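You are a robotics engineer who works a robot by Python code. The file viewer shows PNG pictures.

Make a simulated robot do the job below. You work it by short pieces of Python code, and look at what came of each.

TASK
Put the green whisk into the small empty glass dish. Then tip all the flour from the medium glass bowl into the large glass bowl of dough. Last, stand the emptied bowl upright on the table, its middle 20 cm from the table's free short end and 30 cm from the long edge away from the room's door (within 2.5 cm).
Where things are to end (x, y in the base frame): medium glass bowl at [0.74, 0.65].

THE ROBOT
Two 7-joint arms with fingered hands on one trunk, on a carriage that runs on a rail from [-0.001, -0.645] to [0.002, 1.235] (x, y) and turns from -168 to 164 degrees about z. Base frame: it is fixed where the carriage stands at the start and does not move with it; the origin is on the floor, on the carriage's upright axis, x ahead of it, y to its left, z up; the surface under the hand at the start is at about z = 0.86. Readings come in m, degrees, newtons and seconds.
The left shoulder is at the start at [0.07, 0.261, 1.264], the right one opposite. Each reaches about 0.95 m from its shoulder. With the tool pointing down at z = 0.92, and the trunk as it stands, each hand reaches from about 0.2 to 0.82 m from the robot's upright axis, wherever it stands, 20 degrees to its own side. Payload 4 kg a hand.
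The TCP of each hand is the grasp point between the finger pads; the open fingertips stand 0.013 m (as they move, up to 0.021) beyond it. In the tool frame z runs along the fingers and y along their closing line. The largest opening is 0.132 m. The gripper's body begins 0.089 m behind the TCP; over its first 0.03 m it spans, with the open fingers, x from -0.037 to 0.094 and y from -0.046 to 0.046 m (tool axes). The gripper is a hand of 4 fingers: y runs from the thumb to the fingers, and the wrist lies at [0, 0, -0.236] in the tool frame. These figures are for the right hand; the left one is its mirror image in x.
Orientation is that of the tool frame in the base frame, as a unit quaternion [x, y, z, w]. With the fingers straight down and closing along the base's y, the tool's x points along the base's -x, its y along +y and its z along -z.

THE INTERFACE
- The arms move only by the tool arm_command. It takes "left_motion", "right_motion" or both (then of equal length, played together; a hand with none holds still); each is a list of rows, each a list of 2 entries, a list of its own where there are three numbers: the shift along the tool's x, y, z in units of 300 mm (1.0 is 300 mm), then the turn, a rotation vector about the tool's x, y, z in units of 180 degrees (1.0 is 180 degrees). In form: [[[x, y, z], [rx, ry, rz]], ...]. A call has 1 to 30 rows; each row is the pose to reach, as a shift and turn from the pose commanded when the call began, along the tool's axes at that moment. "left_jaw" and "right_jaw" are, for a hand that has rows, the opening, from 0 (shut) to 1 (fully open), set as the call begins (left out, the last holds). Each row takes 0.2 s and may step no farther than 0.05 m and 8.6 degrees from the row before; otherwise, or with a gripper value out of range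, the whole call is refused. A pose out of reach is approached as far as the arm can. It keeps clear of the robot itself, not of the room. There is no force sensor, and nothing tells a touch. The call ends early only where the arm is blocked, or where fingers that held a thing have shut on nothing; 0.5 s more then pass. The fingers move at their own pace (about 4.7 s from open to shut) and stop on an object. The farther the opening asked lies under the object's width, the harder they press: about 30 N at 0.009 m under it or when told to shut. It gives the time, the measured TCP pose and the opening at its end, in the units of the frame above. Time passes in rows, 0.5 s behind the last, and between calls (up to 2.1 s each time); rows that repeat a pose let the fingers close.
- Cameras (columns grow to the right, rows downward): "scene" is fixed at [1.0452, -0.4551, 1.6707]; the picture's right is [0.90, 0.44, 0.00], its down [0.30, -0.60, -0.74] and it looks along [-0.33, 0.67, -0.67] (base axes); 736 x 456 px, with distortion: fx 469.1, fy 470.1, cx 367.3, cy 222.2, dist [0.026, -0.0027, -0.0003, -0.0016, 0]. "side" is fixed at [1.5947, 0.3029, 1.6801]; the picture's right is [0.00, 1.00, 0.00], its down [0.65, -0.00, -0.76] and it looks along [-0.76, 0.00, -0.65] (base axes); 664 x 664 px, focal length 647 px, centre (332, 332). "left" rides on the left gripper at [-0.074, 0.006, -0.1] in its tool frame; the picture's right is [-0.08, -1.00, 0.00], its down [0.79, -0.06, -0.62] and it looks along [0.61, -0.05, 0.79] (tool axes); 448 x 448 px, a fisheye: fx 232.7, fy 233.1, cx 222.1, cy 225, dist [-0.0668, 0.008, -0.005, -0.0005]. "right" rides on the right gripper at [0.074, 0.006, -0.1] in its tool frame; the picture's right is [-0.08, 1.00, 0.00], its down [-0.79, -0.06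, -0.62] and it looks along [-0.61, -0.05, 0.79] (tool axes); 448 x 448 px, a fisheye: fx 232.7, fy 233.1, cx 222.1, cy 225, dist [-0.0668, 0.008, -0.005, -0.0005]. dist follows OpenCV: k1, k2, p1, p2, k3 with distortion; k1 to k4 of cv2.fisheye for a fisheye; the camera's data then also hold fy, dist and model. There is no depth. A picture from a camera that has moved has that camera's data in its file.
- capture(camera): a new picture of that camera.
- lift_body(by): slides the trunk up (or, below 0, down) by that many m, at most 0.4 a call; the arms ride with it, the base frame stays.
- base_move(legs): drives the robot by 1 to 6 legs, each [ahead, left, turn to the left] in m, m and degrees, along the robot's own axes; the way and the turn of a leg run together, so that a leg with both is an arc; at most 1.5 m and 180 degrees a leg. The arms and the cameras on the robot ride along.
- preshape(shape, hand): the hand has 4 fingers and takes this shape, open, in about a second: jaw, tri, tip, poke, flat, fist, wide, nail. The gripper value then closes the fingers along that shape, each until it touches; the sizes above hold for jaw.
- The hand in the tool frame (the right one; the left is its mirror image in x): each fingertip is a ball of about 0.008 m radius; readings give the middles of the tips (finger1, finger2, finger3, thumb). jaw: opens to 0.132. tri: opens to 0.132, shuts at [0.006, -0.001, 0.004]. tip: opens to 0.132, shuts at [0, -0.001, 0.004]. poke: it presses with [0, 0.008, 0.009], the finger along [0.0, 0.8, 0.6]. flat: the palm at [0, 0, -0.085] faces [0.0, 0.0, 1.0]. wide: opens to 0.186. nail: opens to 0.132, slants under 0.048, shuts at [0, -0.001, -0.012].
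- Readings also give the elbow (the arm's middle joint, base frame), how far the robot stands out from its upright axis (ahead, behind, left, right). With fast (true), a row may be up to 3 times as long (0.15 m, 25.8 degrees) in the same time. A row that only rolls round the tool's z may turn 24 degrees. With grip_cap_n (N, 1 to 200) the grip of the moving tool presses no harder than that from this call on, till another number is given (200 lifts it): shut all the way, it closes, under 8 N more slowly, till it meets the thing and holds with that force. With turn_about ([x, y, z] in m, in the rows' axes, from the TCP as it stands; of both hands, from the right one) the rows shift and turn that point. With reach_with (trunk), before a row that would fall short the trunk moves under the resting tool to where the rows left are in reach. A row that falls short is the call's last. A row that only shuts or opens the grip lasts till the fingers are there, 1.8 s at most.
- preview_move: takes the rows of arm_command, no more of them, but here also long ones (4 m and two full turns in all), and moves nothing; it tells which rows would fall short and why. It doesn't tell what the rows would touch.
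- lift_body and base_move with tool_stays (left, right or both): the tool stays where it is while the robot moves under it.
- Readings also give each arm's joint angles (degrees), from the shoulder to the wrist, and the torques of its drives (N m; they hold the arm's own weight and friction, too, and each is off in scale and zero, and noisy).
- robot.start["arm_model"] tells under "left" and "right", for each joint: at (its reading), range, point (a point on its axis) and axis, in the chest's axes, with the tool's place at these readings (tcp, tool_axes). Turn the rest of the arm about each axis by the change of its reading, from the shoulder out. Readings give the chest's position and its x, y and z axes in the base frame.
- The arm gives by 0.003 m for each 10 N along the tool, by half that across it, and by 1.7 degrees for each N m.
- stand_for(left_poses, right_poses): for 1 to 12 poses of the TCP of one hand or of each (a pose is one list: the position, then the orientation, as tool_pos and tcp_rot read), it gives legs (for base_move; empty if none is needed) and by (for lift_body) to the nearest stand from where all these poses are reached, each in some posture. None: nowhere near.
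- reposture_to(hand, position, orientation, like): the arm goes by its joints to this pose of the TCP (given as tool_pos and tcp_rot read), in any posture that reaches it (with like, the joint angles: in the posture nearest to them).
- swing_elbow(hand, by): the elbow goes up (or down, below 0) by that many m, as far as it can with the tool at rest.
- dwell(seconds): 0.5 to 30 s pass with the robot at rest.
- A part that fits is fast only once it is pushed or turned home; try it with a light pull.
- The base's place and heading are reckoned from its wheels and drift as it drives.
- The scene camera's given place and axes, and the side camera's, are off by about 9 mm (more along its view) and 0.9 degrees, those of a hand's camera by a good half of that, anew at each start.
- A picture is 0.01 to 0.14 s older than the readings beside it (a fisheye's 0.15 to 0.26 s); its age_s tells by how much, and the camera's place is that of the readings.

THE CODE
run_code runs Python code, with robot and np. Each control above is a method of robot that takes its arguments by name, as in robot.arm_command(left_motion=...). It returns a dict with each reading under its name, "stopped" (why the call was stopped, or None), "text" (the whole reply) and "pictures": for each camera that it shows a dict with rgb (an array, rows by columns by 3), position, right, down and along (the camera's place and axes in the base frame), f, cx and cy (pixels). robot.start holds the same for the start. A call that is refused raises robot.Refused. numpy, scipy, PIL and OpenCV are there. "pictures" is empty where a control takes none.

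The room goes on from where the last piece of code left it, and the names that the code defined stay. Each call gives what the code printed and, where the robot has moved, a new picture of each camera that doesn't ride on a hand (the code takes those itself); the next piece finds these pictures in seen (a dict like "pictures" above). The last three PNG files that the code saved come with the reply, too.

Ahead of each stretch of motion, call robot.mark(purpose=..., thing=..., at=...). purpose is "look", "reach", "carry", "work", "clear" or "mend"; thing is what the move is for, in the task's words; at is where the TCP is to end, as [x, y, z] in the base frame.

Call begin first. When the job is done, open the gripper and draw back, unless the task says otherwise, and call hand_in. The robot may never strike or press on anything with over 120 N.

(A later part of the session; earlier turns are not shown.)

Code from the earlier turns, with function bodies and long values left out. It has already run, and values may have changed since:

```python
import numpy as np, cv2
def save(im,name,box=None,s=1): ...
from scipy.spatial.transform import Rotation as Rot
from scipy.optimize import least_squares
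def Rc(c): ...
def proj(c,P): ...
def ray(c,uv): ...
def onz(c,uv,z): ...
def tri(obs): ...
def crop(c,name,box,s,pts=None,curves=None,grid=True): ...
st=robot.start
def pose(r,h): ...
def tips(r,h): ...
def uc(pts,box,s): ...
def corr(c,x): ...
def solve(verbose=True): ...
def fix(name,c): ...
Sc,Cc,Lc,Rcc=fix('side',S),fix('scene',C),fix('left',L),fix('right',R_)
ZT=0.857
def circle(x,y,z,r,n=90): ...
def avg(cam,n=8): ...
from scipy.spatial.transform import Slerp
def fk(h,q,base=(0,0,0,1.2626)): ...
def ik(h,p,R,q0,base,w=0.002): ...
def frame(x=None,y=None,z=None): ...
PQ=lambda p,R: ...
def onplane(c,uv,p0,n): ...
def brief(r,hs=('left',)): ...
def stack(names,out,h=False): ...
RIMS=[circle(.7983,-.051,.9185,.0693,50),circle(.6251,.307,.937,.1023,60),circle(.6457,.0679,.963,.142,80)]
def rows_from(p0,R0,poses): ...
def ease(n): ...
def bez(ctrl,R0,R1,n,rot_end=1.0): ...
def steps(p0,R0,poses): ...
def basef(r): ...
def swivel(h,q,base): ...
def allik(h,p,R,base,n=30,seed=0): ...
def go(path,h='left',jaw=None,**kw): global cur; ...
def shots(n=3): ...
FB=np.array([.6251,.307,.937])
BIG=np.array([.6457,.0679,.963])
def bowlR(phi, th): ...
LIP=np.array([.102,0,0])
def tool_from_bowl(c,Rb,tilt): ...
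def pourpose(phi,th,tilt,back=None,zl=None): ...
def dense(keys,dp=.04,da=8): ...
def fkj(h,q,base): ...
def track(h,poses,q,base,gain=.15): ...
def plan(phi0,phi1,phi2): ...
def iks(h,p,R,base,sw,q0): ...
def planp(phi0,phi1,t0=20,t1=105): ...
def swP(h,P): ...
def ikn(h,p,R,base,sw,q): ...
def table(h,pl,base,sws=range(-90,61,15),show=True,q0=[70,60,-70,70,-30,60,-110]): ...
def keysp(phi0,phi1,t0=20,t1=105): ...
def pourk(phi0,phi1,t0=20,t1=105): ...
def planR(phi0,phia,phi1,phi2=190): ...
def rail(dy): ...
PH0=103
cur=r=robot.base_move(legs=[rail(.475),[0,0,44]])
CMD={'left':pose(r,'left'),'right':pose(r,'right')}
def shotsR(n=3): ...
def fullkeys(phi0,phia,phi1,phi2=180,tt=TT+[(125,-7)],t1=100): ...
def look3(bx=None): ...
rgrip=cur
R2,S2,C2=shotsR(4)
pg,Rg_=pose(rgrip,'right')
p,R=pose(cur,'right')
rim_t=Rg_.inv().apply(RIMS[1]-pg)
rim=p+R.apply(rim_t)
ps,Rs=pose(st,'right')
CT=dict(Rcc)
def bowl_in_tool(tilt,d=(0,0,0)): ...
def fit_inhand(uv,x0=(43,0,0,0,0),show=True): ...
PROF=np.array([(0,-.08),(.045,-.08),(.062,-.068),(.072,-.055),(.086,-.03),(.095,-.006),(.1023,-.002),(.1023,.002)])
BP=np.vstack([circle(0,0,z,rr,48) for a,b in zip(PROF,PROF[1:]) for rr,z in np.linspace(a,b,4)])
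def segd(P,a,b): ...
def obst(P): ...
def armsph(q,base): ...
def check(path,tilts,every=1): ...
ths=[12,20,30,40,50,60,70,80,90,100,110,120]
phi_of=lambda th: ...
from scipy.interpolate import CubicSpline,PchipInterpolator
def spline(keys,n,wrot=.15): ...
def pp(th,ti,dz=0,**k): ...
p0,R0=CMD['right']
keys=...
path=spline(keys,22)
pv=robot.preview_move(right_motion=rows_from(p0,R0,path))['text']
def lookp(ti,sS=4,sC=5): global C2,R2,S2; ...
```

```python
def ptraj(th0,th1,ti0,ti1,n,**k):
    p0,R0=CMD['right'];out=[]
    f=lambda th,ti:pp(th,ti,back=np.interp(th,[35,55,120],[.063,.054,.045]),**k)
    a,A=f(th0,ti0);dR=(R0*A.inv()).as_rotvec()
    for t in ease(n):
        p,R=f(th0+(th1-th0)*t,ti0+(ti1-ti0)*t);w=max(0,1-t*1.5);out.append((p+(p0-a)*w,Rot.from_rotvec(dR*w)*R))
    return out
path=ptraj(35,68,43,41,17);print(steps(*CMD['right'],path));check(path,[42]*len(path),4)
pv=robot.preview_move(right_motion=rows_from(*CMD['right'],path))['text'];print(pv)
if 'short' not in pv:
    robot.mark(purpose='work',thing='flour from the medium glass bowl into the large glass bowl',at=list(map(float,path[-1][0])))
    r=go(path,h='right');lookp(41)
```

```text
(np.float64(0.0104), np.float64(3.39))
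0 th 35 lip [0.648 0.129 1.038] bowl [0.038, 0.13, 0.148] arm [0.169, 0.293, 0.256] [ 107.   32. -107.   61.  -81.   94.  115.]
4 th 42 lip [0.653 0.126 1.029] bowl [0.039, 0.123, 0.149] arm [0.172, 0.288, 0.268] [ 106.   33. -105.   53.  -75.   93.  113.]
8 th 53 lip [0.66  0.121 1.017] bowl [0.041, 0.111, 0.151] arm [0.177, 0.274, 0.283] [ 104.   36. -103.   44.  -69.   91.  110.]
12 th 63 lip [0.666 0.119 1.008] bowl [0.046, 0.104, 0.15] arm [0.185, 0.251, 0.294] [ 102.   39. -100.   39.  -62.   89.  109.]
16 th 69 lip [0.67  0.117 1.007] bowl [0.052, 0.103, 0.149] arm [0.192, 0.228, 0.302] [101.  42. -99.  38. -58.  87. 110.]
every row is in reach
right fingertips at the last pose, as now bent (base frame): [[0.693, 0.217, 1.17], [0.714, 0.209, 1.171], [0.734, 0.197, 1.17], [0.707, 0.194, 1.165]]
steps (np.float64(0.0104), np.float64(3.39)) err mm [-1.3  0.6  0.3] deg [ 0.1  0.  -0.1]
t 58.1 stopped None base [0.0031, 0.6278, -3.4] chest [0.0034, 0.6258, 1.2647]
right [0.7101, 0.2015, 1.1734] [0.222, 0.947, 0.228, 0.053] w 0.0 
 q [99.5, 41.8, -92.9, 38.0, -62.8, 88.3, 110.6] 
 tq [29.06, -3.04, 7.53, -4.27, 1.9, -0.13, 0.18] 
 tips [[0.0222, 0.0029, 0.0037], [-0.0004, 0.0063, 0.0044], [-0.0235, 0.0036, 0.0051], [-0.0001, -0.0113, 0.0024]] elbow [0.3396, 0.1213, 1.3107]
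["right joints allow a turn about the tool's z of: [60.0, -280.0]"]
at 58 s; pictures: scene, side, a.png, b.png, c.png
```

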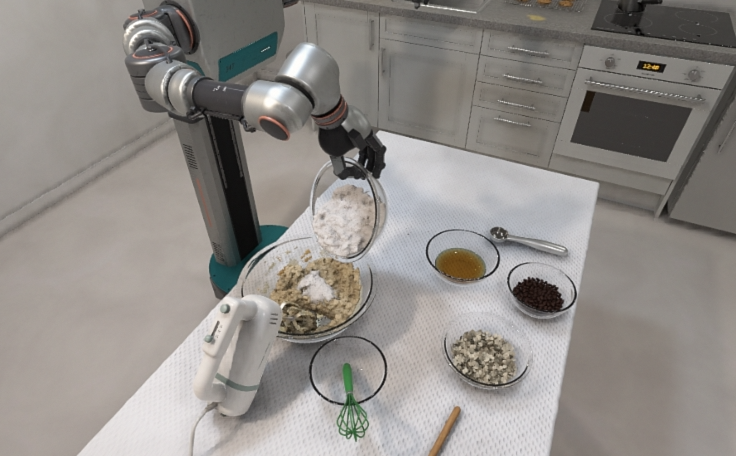

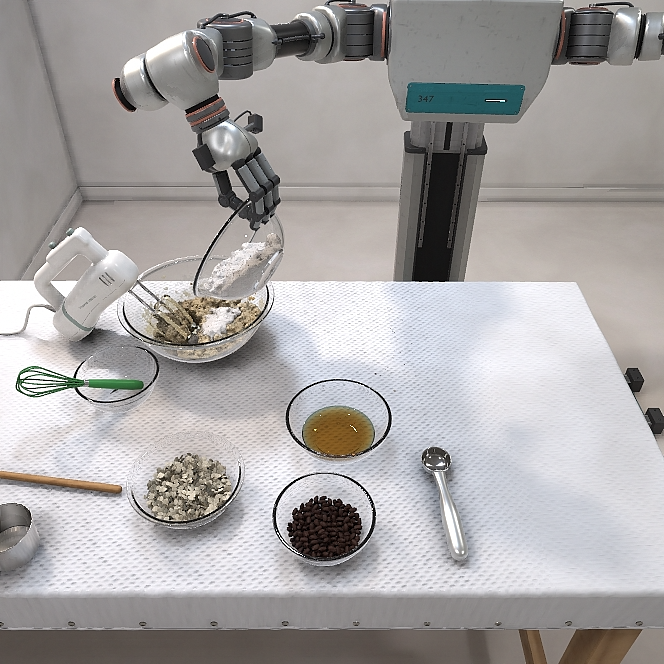

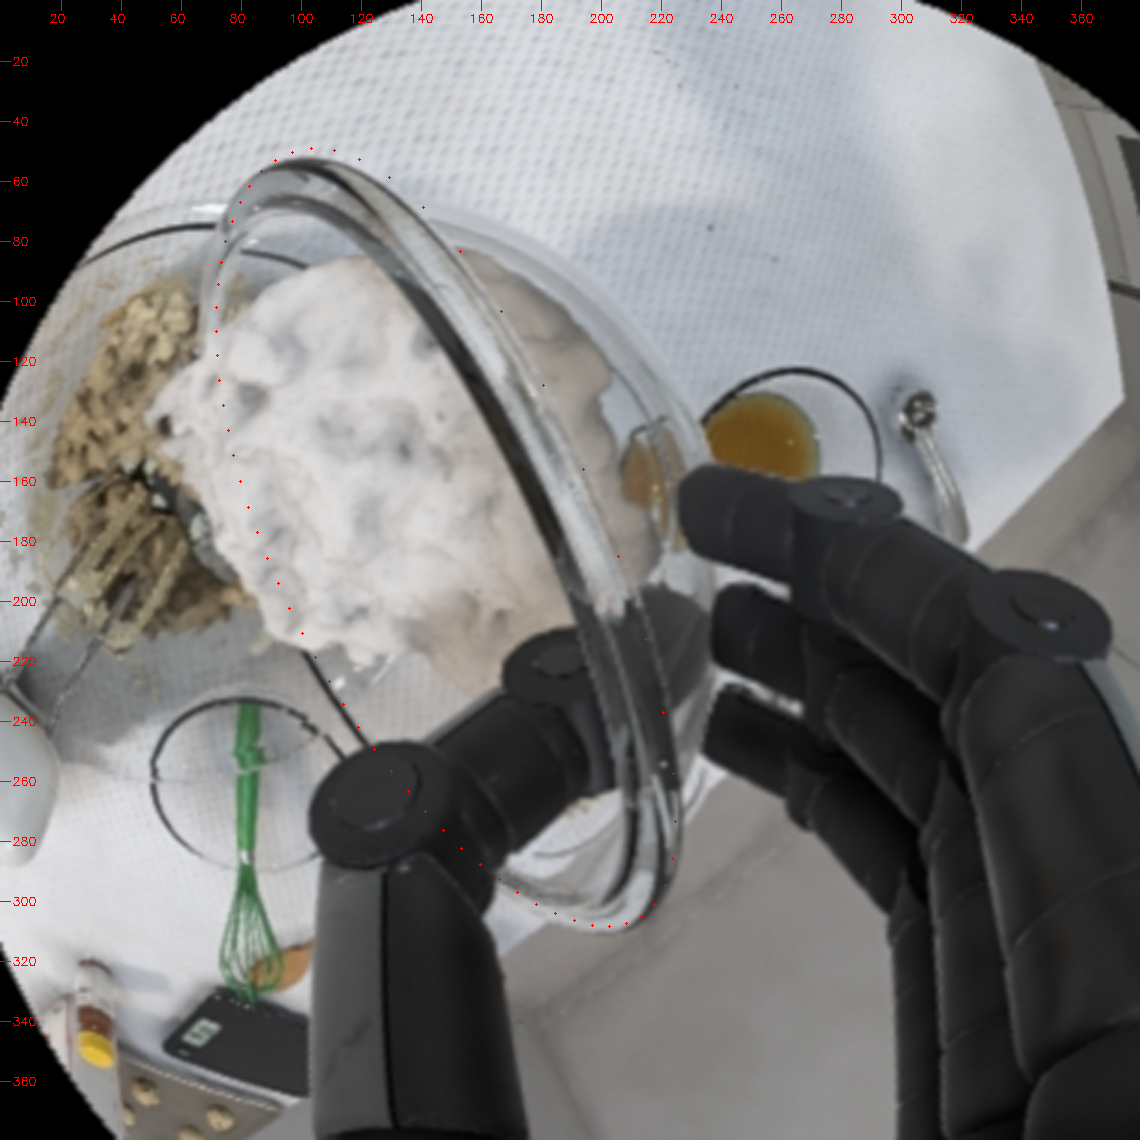

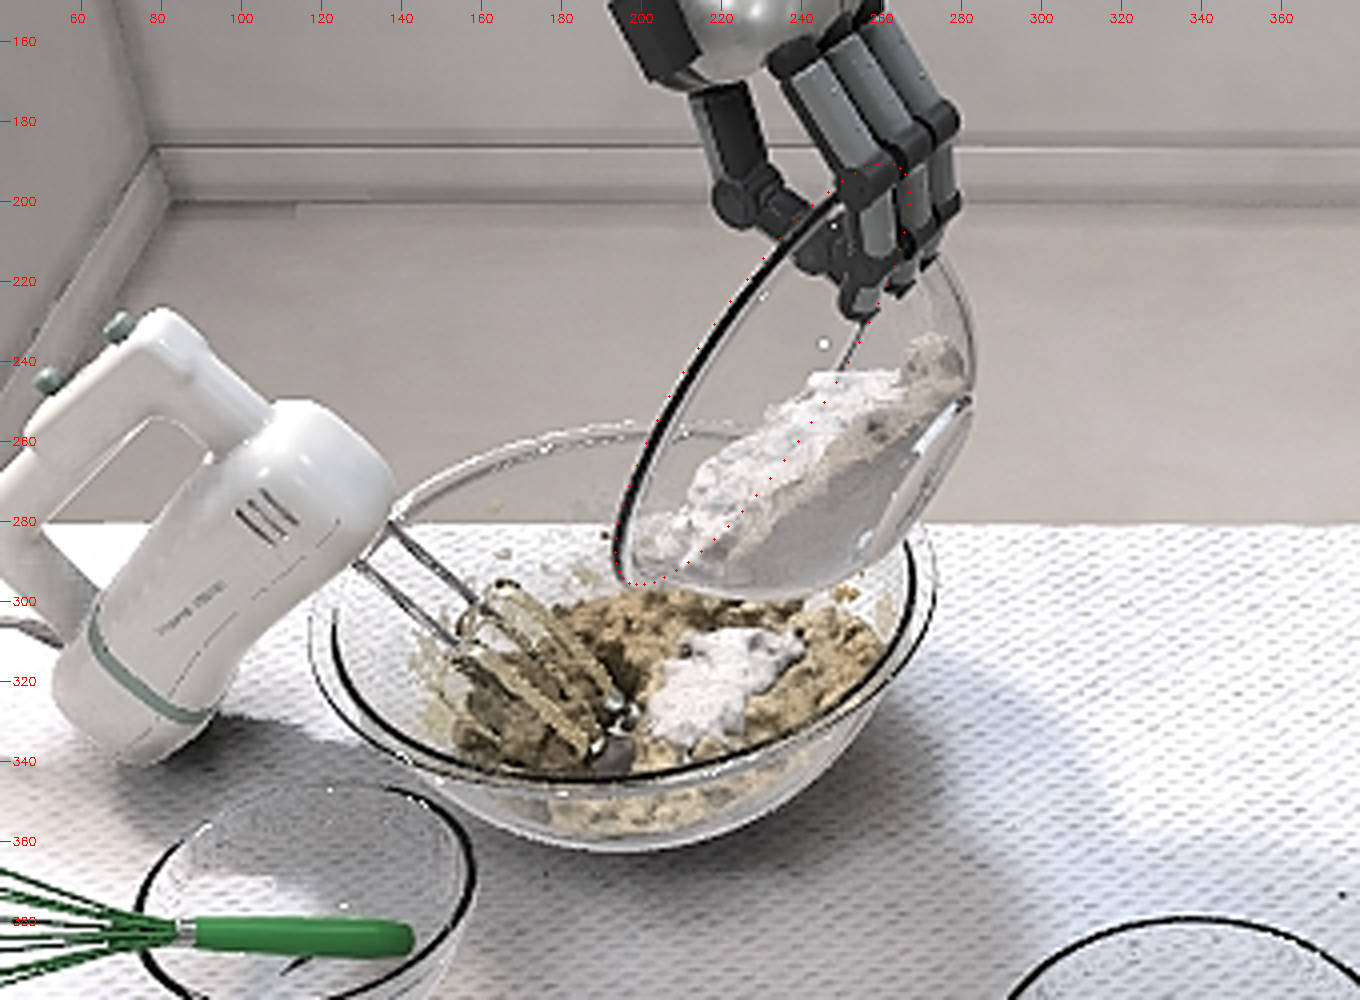

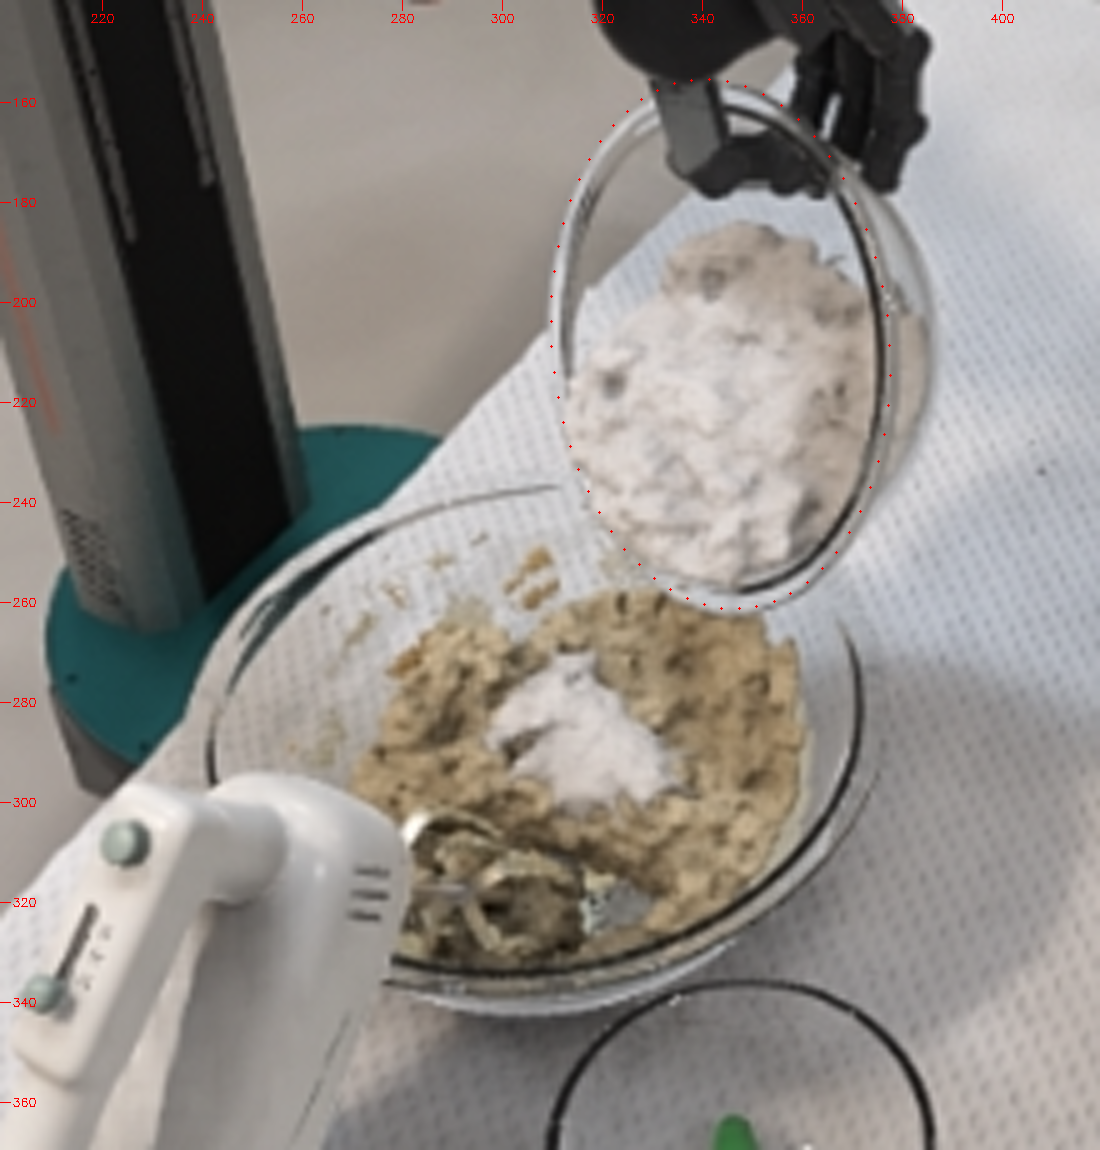

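```python
path=ptraj(68,100,41,36,20);print(steps(*CMD['right'],path));check(path,np.linspace(41,36,len(path)),5)
pv=robot.preview_move(right_motion=rows_from(*CMD['right'],path))['text'];print(pv)
if 'short' not in pv:
    robot.mark(purpose='work',thing='flour from the medium glass bowl into the large glass bowl',at=list(map(float,path[-1][0])))
    r=go(path,h='right');lookp(36)
```

```text
(np.float64(0.0079), np.float64(2.96))
0 th 69 lip [0.669 0.115 1.008] bowl [0.054, 0.102, 0.15] arm [0.193, 0.224, 0.302] [ 99.  42. -93.  38. -62.  88. 110.]
5 th 76 lip [0.673 0.111 1.008] bowl [0.061, 0.099, 0.15] arm [0.201, 0.19, 0.309] [ 97.  48. -91.  40. -57.  83. 112.]
10 th 86 lip [0.678 0.107 1.005] bowl [0.071, 0.095, 0.148] arm [0.213, 0.147, 0.311] [ 92.  57. -85.  49. -50.  74. 114.]
15 th 96 lip [0.682 0.102 1.005] bowl [0.081, 0.091, 0.147] arm [0.224, 0.122, 0.309] [ 84.  66. -80.  59. -42.  61. 113.]
19 th 100 lip [0.682 0.099 1.005] bowl [0.083, 0.088, 0.147] arm [0.218, 0.117, 0.306] [ 79.  71. -78.  64. -37.  55. 111.]
every row is in reach
right fingertips at the last pose, as now bent (base frame): [[0.666, 0.116, 1.196], [0.683, 0.1, 1.198], [0.697, 0.082, 1.195], [0.676, 0.094, 1.183]]
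steps (np.float64(0.0079), np.float64(2.96)) err mm [-0.7  1.6 -2.7] deg [-0.2  0.2 -0. ]
t 64.7 stopped None base [0.0031, 0.6278, -3.4] chest [0.0031, 0.6256, 1.2648]
right [0.6772, 0.0965, 1.1923] [0.359, 0.77, 0.478, 0.223] w 0.0 
 q [79.6, 70.5, -77.6, 64.4, -37.6, 55.0, 111.3] 
 tq [19.83, 2.09, 10.85, -1.87, 2.16, -0.68, 0.22] 
 tips [[0.0231, 0.0015, 0.0045], [-0.0002, 0.0046, 0.005], [-0.0235, 0.0036, 0.0051], [-0.0005, -0.0102, 0.0032]] elbow [0.188, 0.0109, 1.2474]
["right joints allow a turn about the tool's z of: [60.0, -290.0]"]
at 65 s; pictures: scene, side, a.png, b.png, c.png
```

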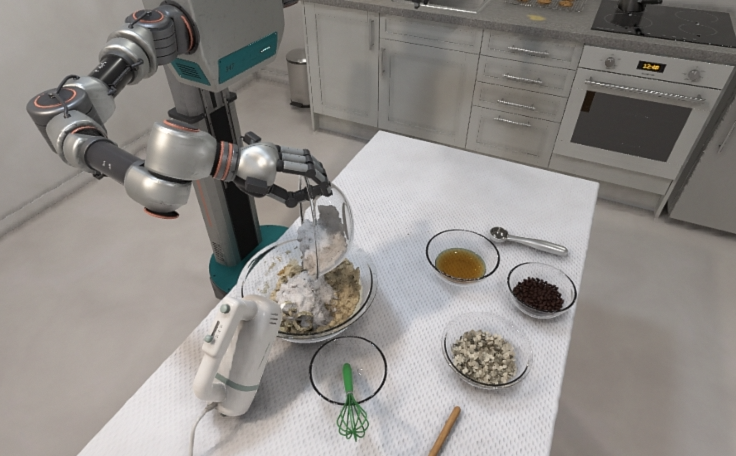

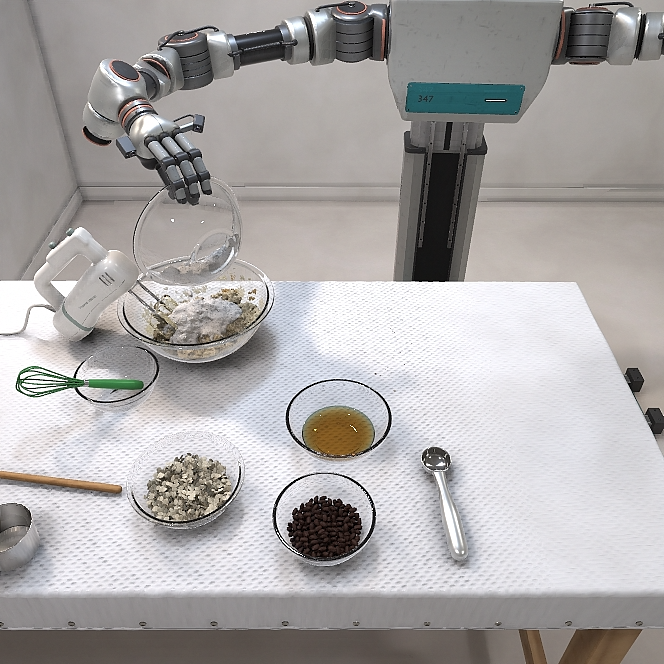

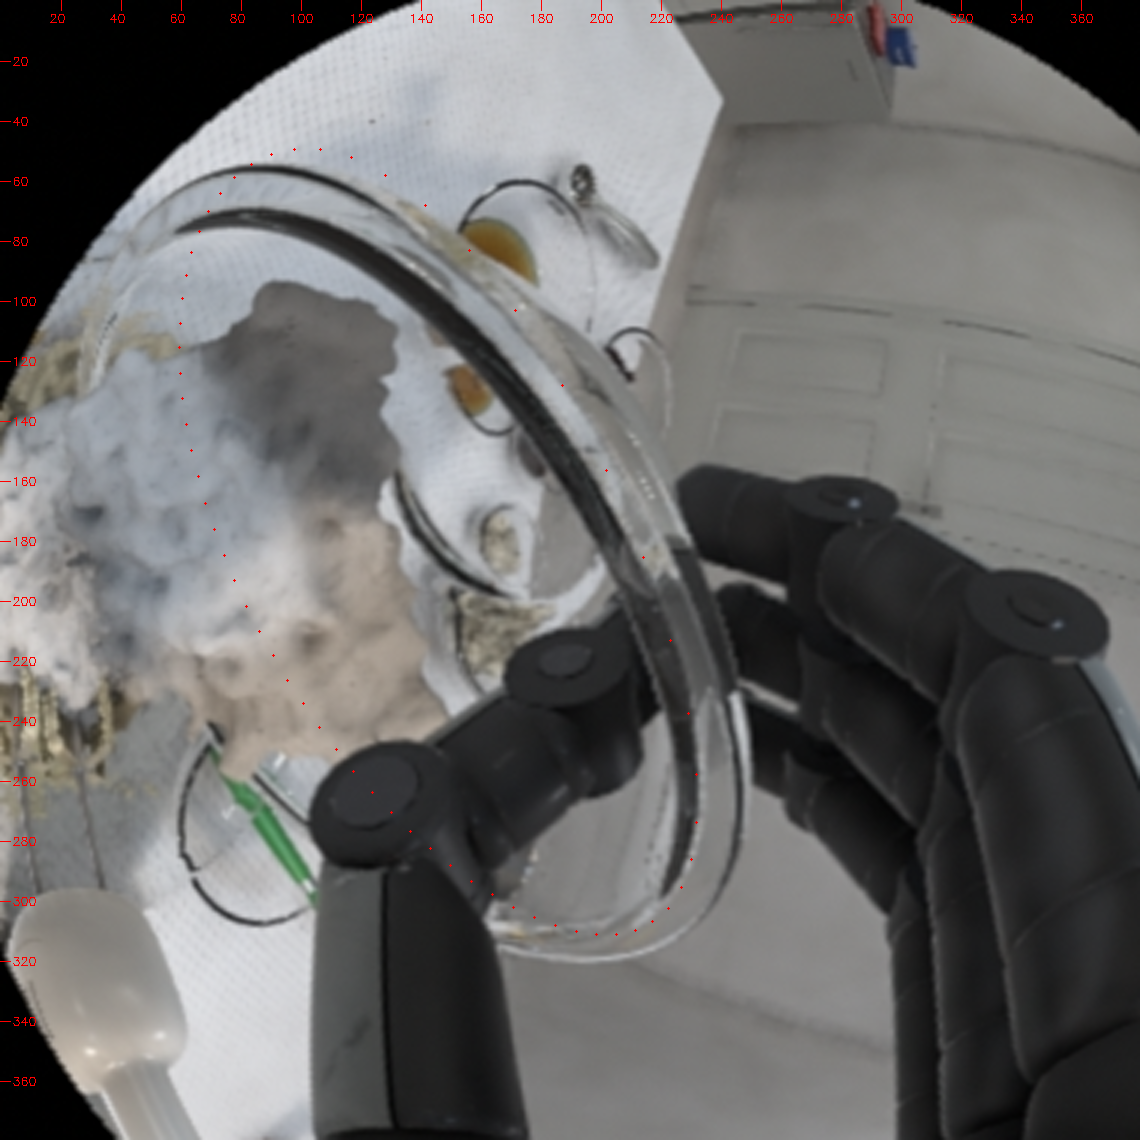

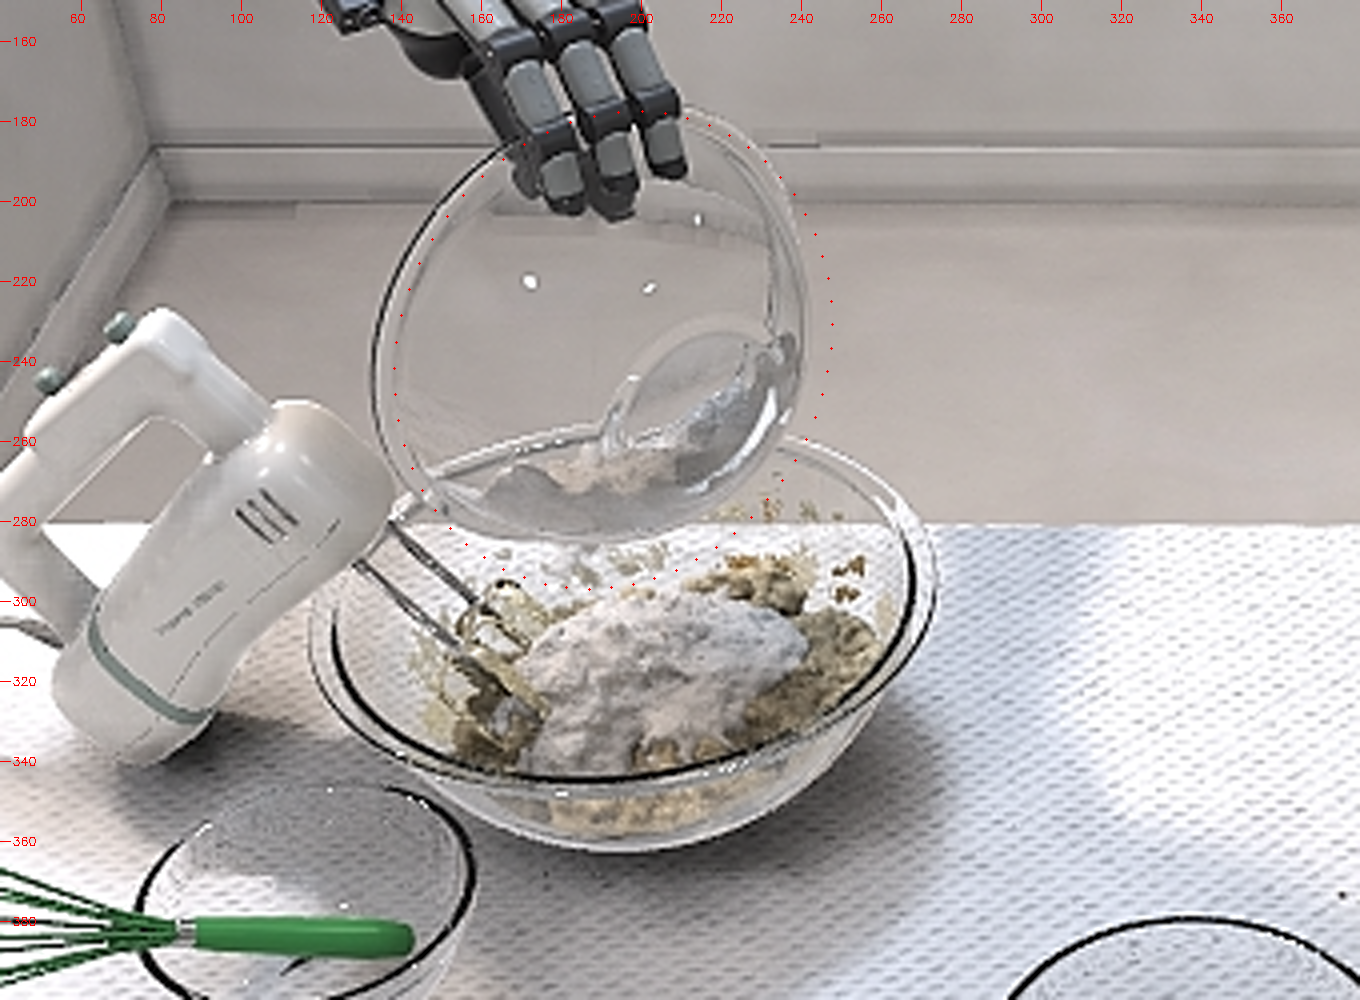

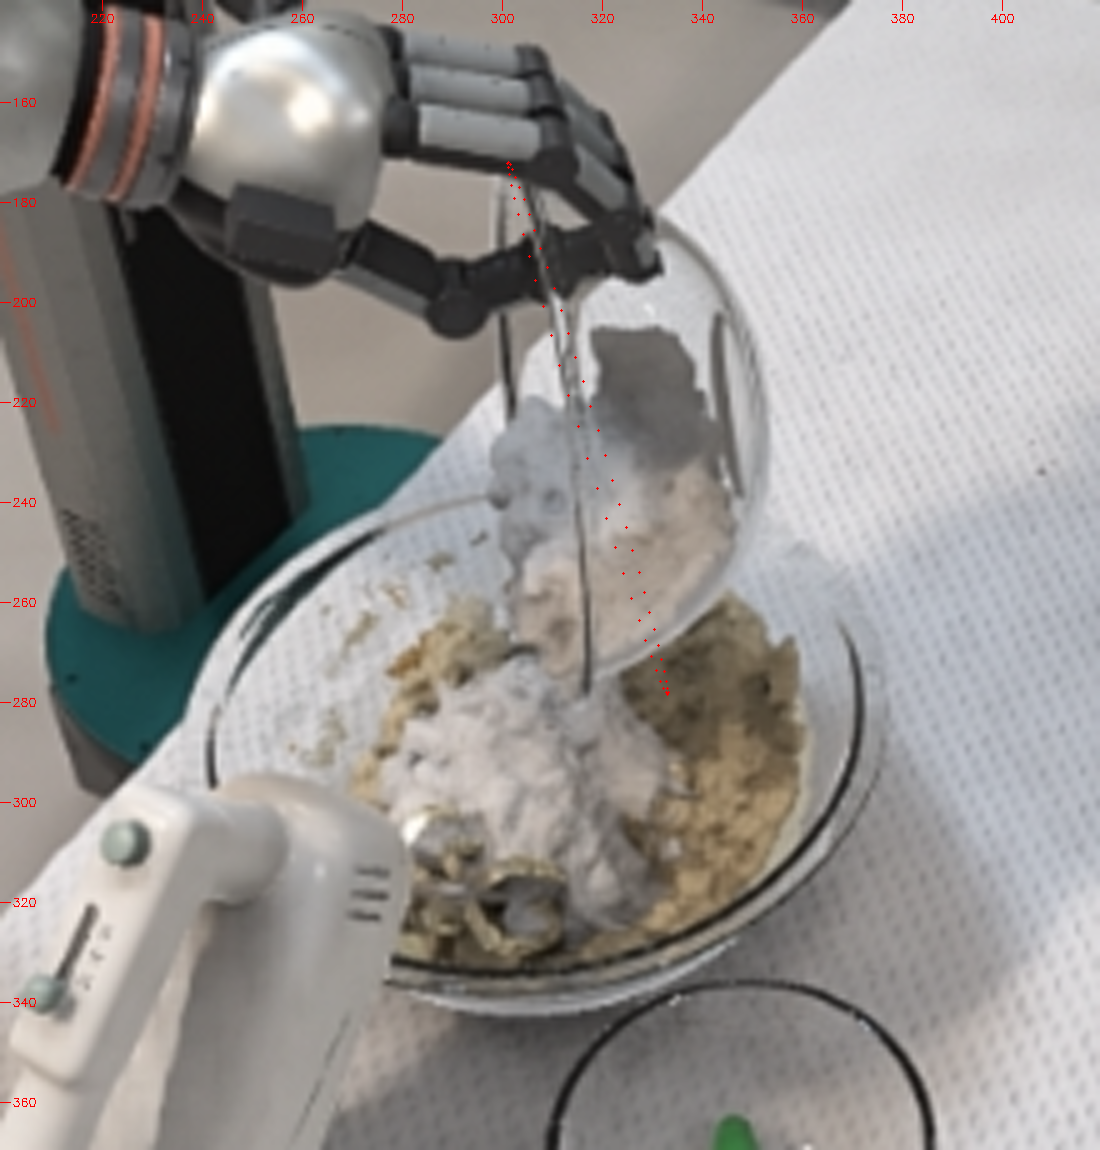

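```python
xh,(cb,Rbt)=fit_inhand([(85,54),(42,80),(27,120),(130,67),(195,321),(250,265),(232,175),(237,300)],x0=(23,0,0,0,0))
def state():
    p,R=pose(cur,'right');w=(R*Rbt).apply([0,0,1]);print('theta',np.degrees(np.arccos(w[2])).round(1),'w',w.round(3),'lip',(p+R.apply(cb+Rbt.apply(LIP))).round(3),'centre',(p+R.apply(cb)).round(4))
state()
phi_of=lambda th:40
def ptraj(th0,th1,ti0,ti1,n,back=.035,zl=1.012,ph=(40,40)):
    p0,R0=CMD['right'];out=[]
    f=lambda t:pourpose(ph[0]+(ph[1]-ph[0])*t,th0+(th1-th0)*t,ti0+(ti1-ti0)*t,back=back,zl=zl)
    a,A=f(0);dR=(R0*A.inv()).as_rotvec()
    for t in ease(n):
        p,R=f(t);w=max(0,1-t*1.5);out.append((p+(p0-a)*w,Rot.from_rotvec(dR*w)*R))
    return out
path=ptraj(87,108,23,13,15,ph=(40,36));print(steps(*CMD['right'],path));check(path,np.linspace(23,13,len(path)),4);check(path,np.linspace(23,-2,len(path)),7)
pv=robot.preview_move(right_motion=rows_from(*CMD['right'],path))['text'];print(pv)
if 'short' not in pv and abs(xh[0]-23)<5 and np.abs(xh[1:4]).max()<.008:
    robot.mark(purpose='work',thing='flour from the medium glass bowl into the large glass bowl',at=list(map(float,path[-1][0])))
    r=go(path,h='right');lookp(13)
```

```text
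in hand [20.7595 -0.0035 -0.0015  0.0022 -0.0326] [1.5 0.5 1.  2.5 0.9 0.6 2.1 1.2]
theta 84.4 w [-0.762 -0.64   0.097] lip [0.646 0.066 1.006] centre [0.6537 0.0722 1.1079]
(np.float64(0.0054), np.float64(2.81))
0 th 88 lip [0.652 0.073 1.009] bowl [0.096, 0.062, 0.152] arm [0.215, 0.116, 0.305] [ 78.  71. -77.  65. -36.  54. 110.]
4 th 93 lip [0.66  0.079 1.011] bowl [0.096, 0.07, 0.153] arm [0.185, 0.106, 0.284] [ 71.  73. -73.  69. -25.  49. 102.]
8 th 101 lip [0.674 0.089 1.012] bowl [0.093, 0.082, 0.154] arm [0.143, 0.105, 0.238] [ 58.  75. -65.  74.  -7.  42.  85.]
12 th 107 lip [0.676 0.09  1.012] bowl [0.093, 0.078, 0.154] arm [0.116, 0.096, 0.203] [ 45.  77. -57.  79.  10.  41.  69.]
14 th 108 lip [0.674 0.088 1.012] bowl [0.093, 0.074, 0.154] arm [0.111, 0.093, 0.195] [ 42.  77. -55.  80.  15.  42.  65.]
0 th 88 lip [0.652 0.073 1.009] bowl [0.096, 0.062, 0.152] arm [0.215, 0.116, 0.305] [ 78.  71. -77.  65. -36.  54. 110.]
7 th 91 lip [0.651 0.072 1.013] bowl [0.099, 0.063, 0.156] arm [0.154, 0.104, 0.249] [ 61.  75. -67.  73. -12.  44.  90.]
14 th 93 lip [0.634 0.06  1.011] bowl [0.096, 0.042, 0.154] arm [0.111, 0.093, 0.195] [ 42.  77. -55.  80.  15.  42.  65.]
every row is in reach
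right fingertips at the last pose, as now bent (base frame): [[0.637, 0.091, 1.2], [0.651, 0.073, 1.203], [0.665, 0.054, 1.201], [0.65, 0.073, 1.187]]
steps (np.float64(0.0054), np.float64(2.81)) err mm [-0.4  2.1 -0.4] deg [0.4 0.2 0.2]
t 70.2 stopped None base [0.0031, 0.6278, -3.4] chest [0.0031, 0.6256, 1.2648]
right [0.6475, 0.0716, 1.1972] [0.308, 0.601, 0.659, 0.331] w 0.0 
 q [42.0, 76.4, -53.8, 80.2, 14.2, 41.9, 65.4] 
 tq [17.02, 10.69, 11.61, -1.36, 1.09, 1.1, 0.11] 
 tips [[0.0235, 0.0025, 0.0039], [0.0003, 0.0073, 0.0062], [-0.0229, 0.0037, 0.0055], [0.0004, -0.0097, 0.0018]] elbow [0.1228, 0.0022, 1.1938]
["right joints allow a turn about the tool's z of: [110.0, -280.0]"]
at 70 s; pictures: scene, side, a.png, b.png, c.png
```

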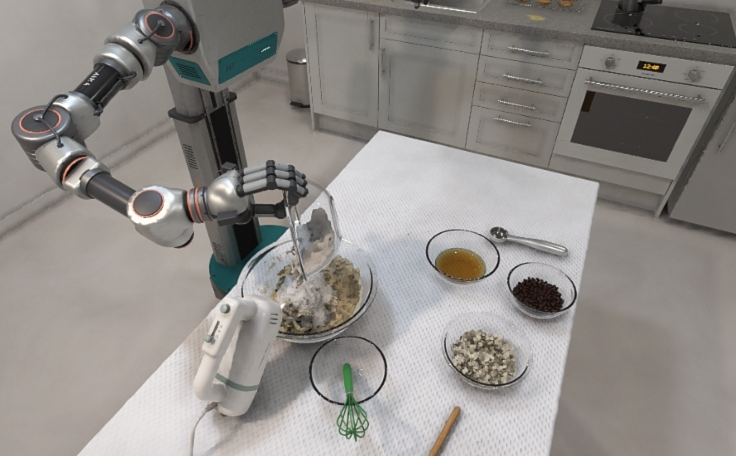

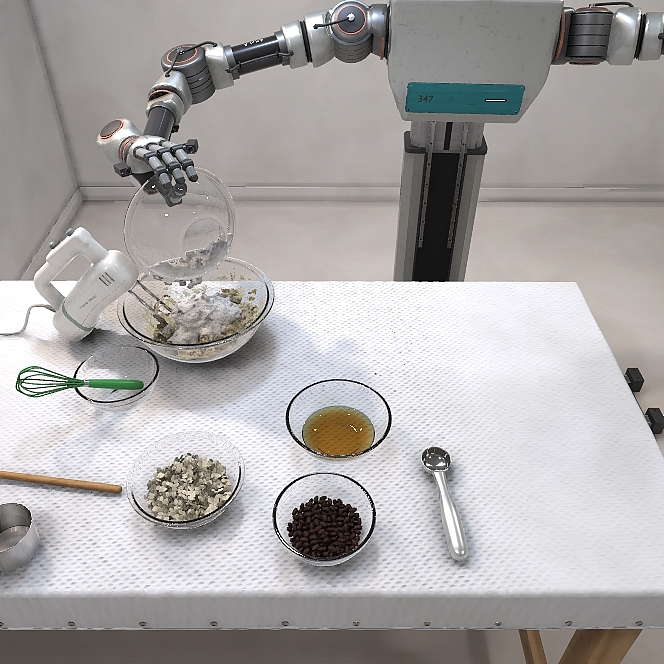

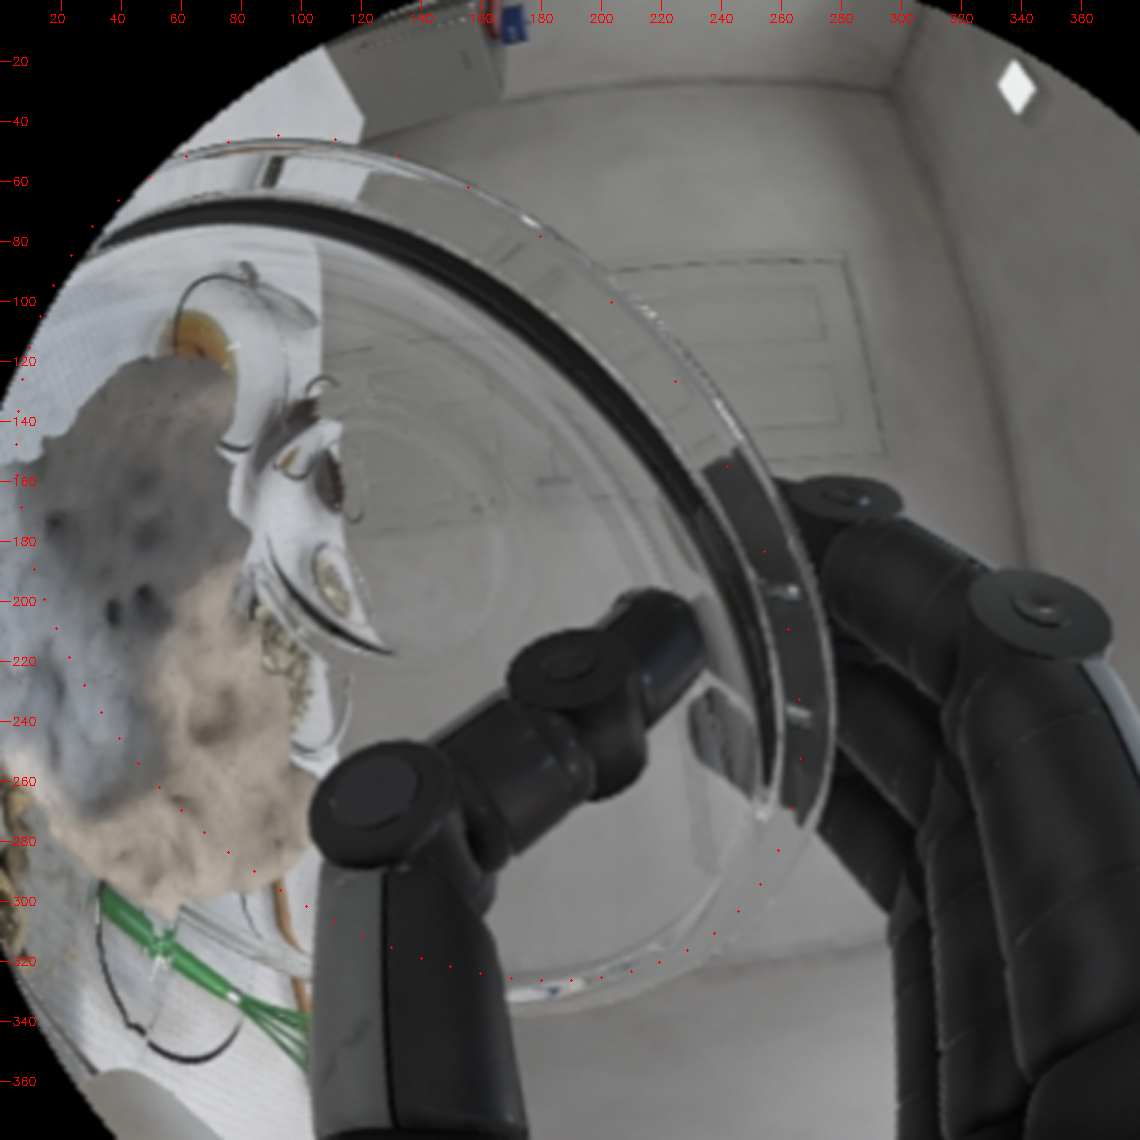

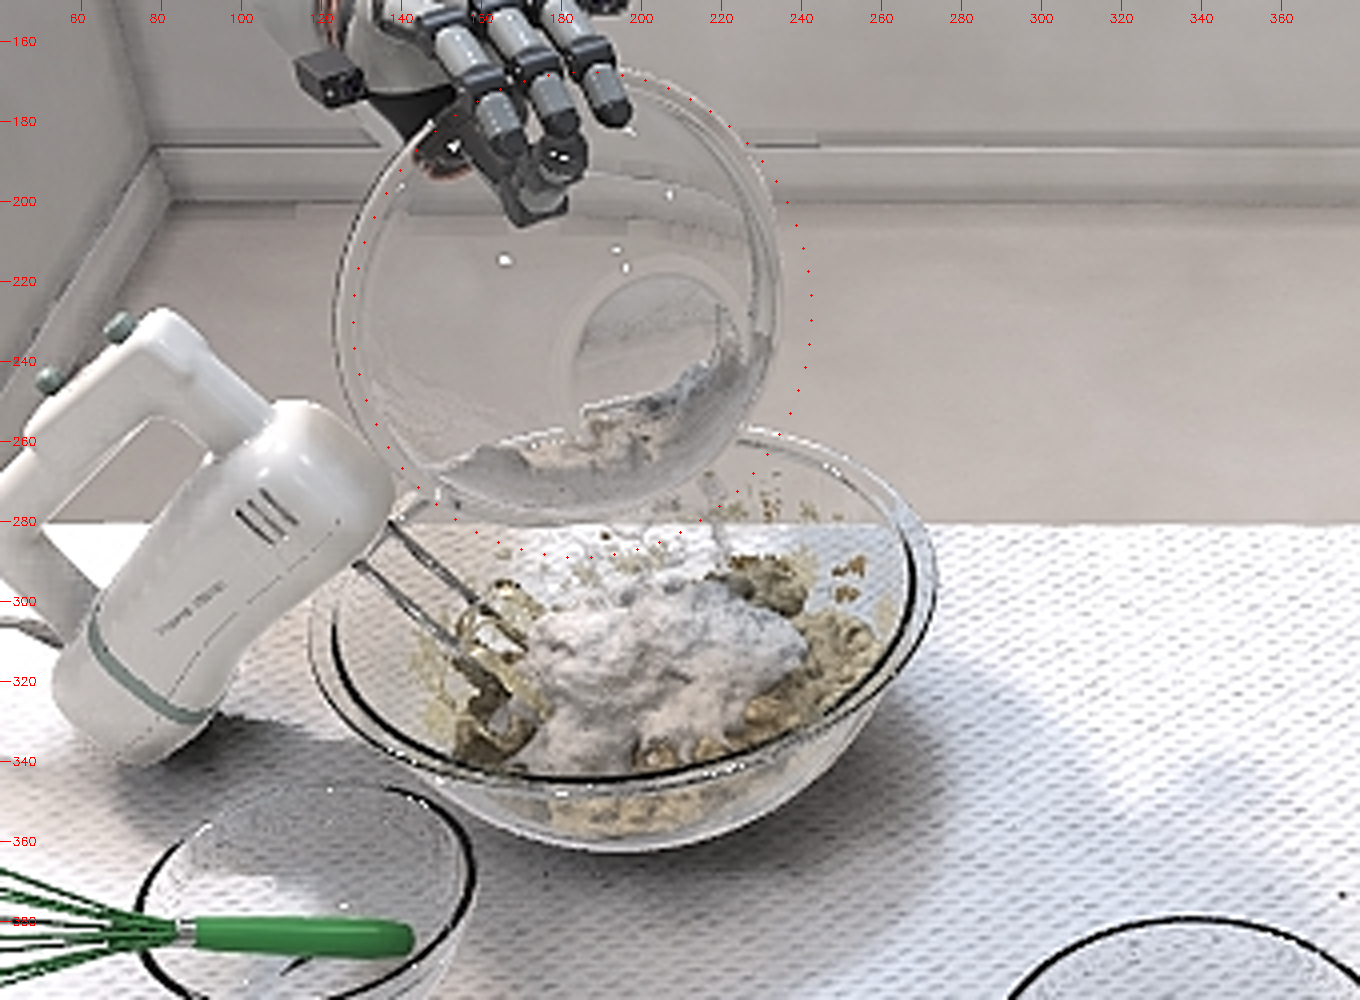

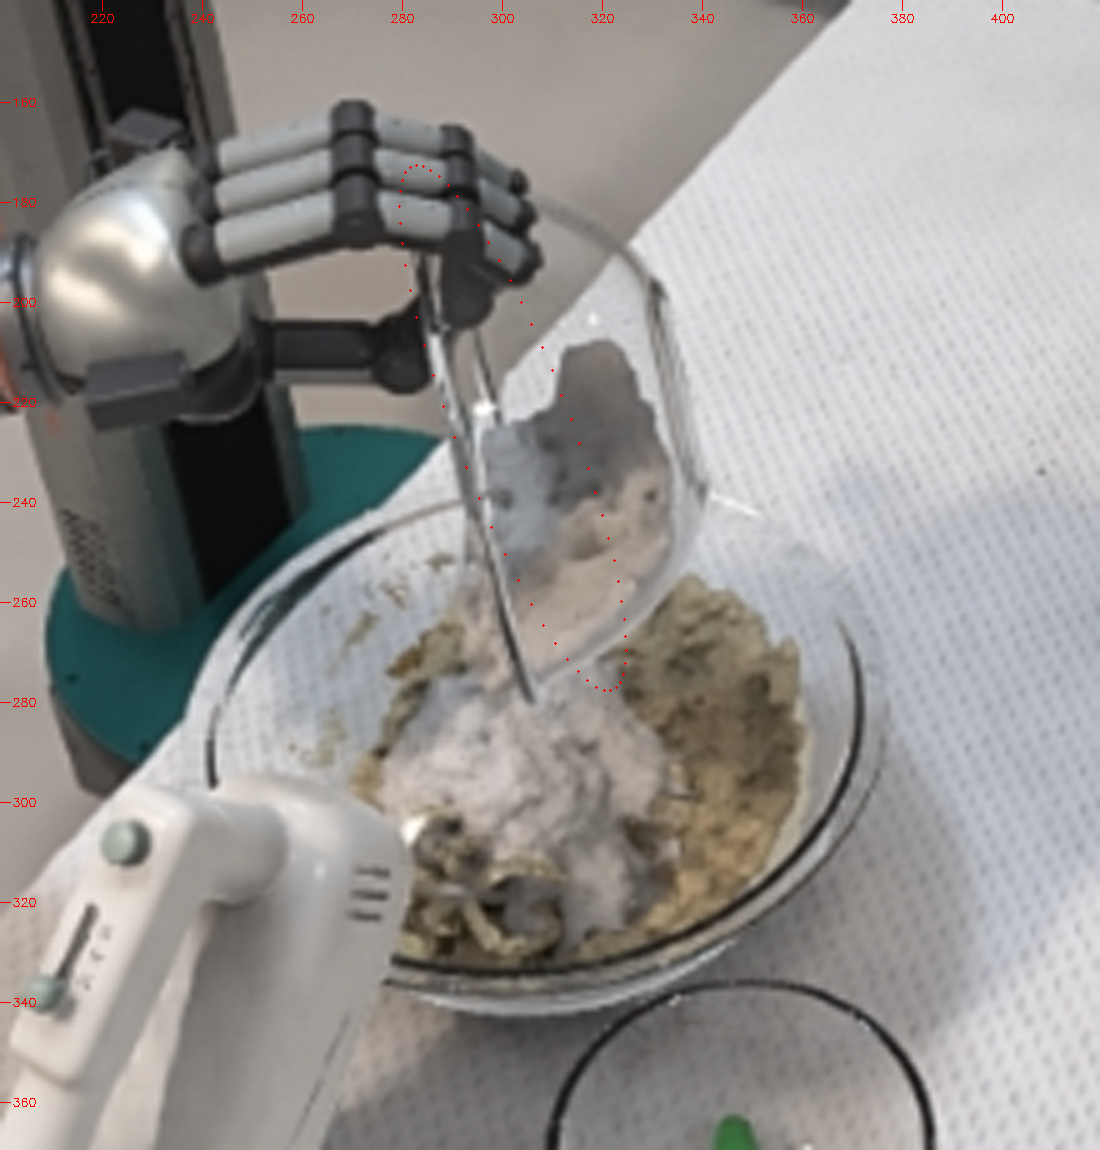

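```python
xh,(cb,Rbt)=fit_inhand([(92,46),(60,50.5),(150,58),(216,102),(247,149),(278,235),(266,284),(180,337),(230,322)],x0=(-3,0,0,0,0));state()
p,R=pose(cur,'right');rt=cb+Rbt.apply(circle(0,0,0,.1023,60))
C_,r_=armsph(cur['right_joint angles'],basef(cur))
def sphc(c,C_,r_):
    out=[]
    for x,rr in zip(C_,r_):
        d=x-c['position'];Fm=frame(z=d,x=[0,0,1]);out.append(x+Fm.apply(circle(0,0,0,rr,30)))
    return out
crop(C2,'c.png',(0,80,420,370),3,curves=[p+R.apply(rt)]+sphc(C2,C_,r_))
crop(S2,'b.png',(40,60,380,400),3,curves=[p+R.apply(rt)]+sphc(S2,C_,r_))
for th1,ph1,zl in [(118,33,1.03),(128,33,1.04),(135,33,1.06)]:
    path=ptraj(92,th1,-3,-5,14,back=.04,zl=zl,ph=(36,ph1));print(steps(*CMD['right'],path));check(path,np.linspace(-3,-5,len(path)),5)
    print(robot.preview_move(right_motion=rows_from(*CMD['right'],path))['text'])
```

```text
in hand [ 2.5461 -0.0021 -0.0014 -0.0004 -0.2708] [0.6 0.3 0.2 1.8 2.3 1.5 0.5 0.1 0.2]
theta 97.6 w [-0.797 -0.589 -0.132] lip [0.646 0.07  1.008] centre [0.6359 0.0613 1.1093]
(np.float64(0.0074), np.float64(2.7))
0 th 93 lip [0.634 0.059 1.012] bowl [0.097, 0.042, 0.155] arm [0.108, 0.093, 0.193] [ 41.  76. -53.  80.  15.  42.  64.]
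5 th 103 lip [0.66  0.078 1.023] bowl [0.105, 0.066, 0.165] arm [0.082, 0.089, 0.171] [ 34.  73. -46.  82.  27.  44.  52.]
10 th 114 lip [0.68 0.09 1.03] bowl [0.105, 0.079, 0.172] arm [0.048, 0.081, 0.138] [ 27.  68. -38.  81.  36.  51.  41.]
13 th 118 lip [0.679 0.09  1.03 ] bowl [0.105, 0.075, 0.172] arm [0.038, 0.076, 0.123] [ 24.  67. -36.  81.  38.  54.  39.]
every row is in reach
right fingertips at the last pose, as now bent (base frame): [[0.614, 0.076, 1.21], [0.627, 0.057, 1.214], [0.64, 0.038, 1.211], [0.631, 0.059, 1.199]]
(np.float64(0.0102), np.float64(3.66))
0 th 93 lip [0.634 0.059 1.013] bowl [0.097, 0.042, 0.155] arm [0.108, 0.093, 0.192] [ 41.  76. -53.  80.  16.  42.  63.]
5 th 107 lip [0.66  0.078 1.029] bowl [0.109, 0.066, 0.171] arm [0.079, 0.087, 0.165] [ 31.  73. -44.  82.  31.  47.  48.]
10 th 123 lip [0.679 0.09  1.04 ] bowl [0.113, 0.077, 0.182] arm [0.034, 0.075, 0.116] [ 24.  66. -36.  80.  40.  59.  37.]
13 th 128 lip [0.679 0.09  1.04 ] bowl [0.112, 0.071, 0.182] arm [0.02, 0.067, 0.094] [ 22.  64. -35.  78.  42.  65.  35.]
every row is in reach
right fingertips at the last pose, as now bent (base frame): [[0.589, 0.06, 1.207], [0.601, 0.04, 1.21], [0.614, 0.021, 1.208], [0.607, 0.044, 1.196]]
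(np.float64(0.0122), np.float64(4.33))
0 th 93 lip [0.634 0.059 1.014] bowl [0.098, 0.042, 0.156] arm [0.109, 0.093, 0.193] [ 41.  76. -53.  81.  16.  42.  63.]
5 th 109 lip [0.66  0.078 1.041] bowl [0.118, 0.071, 0.183] arm [0.083, 0.09, 0.167] [ 30.  73. -42.  83.  34.  49.  46.]
10 th 129 lip [0.679 0.09  1.06 ] bowl [0.128, 0.085, 0.202] arm [0.031, 0.078, 0.112] [ 23.  65. -35.  80.  43.  64.  36.]
13 th 135 lip [0.679 0.09  1.06 ] bowl [0.127, 0.076, 0.201] arm [0.012, 0.068, 0.087] [ 22.  62. -34.  77.  44.  70.  34.]
every row is in reach
right fingertips at the last pose, as now bent (base frame): [[0.572, 0.049, 1.214], [0.584, 0.029, 1.218], [0.597, 0.01, 1.215], [0.591, 0.034, 1.205]]
at 73 s; pictures: scene, side, c.png, b.png
```

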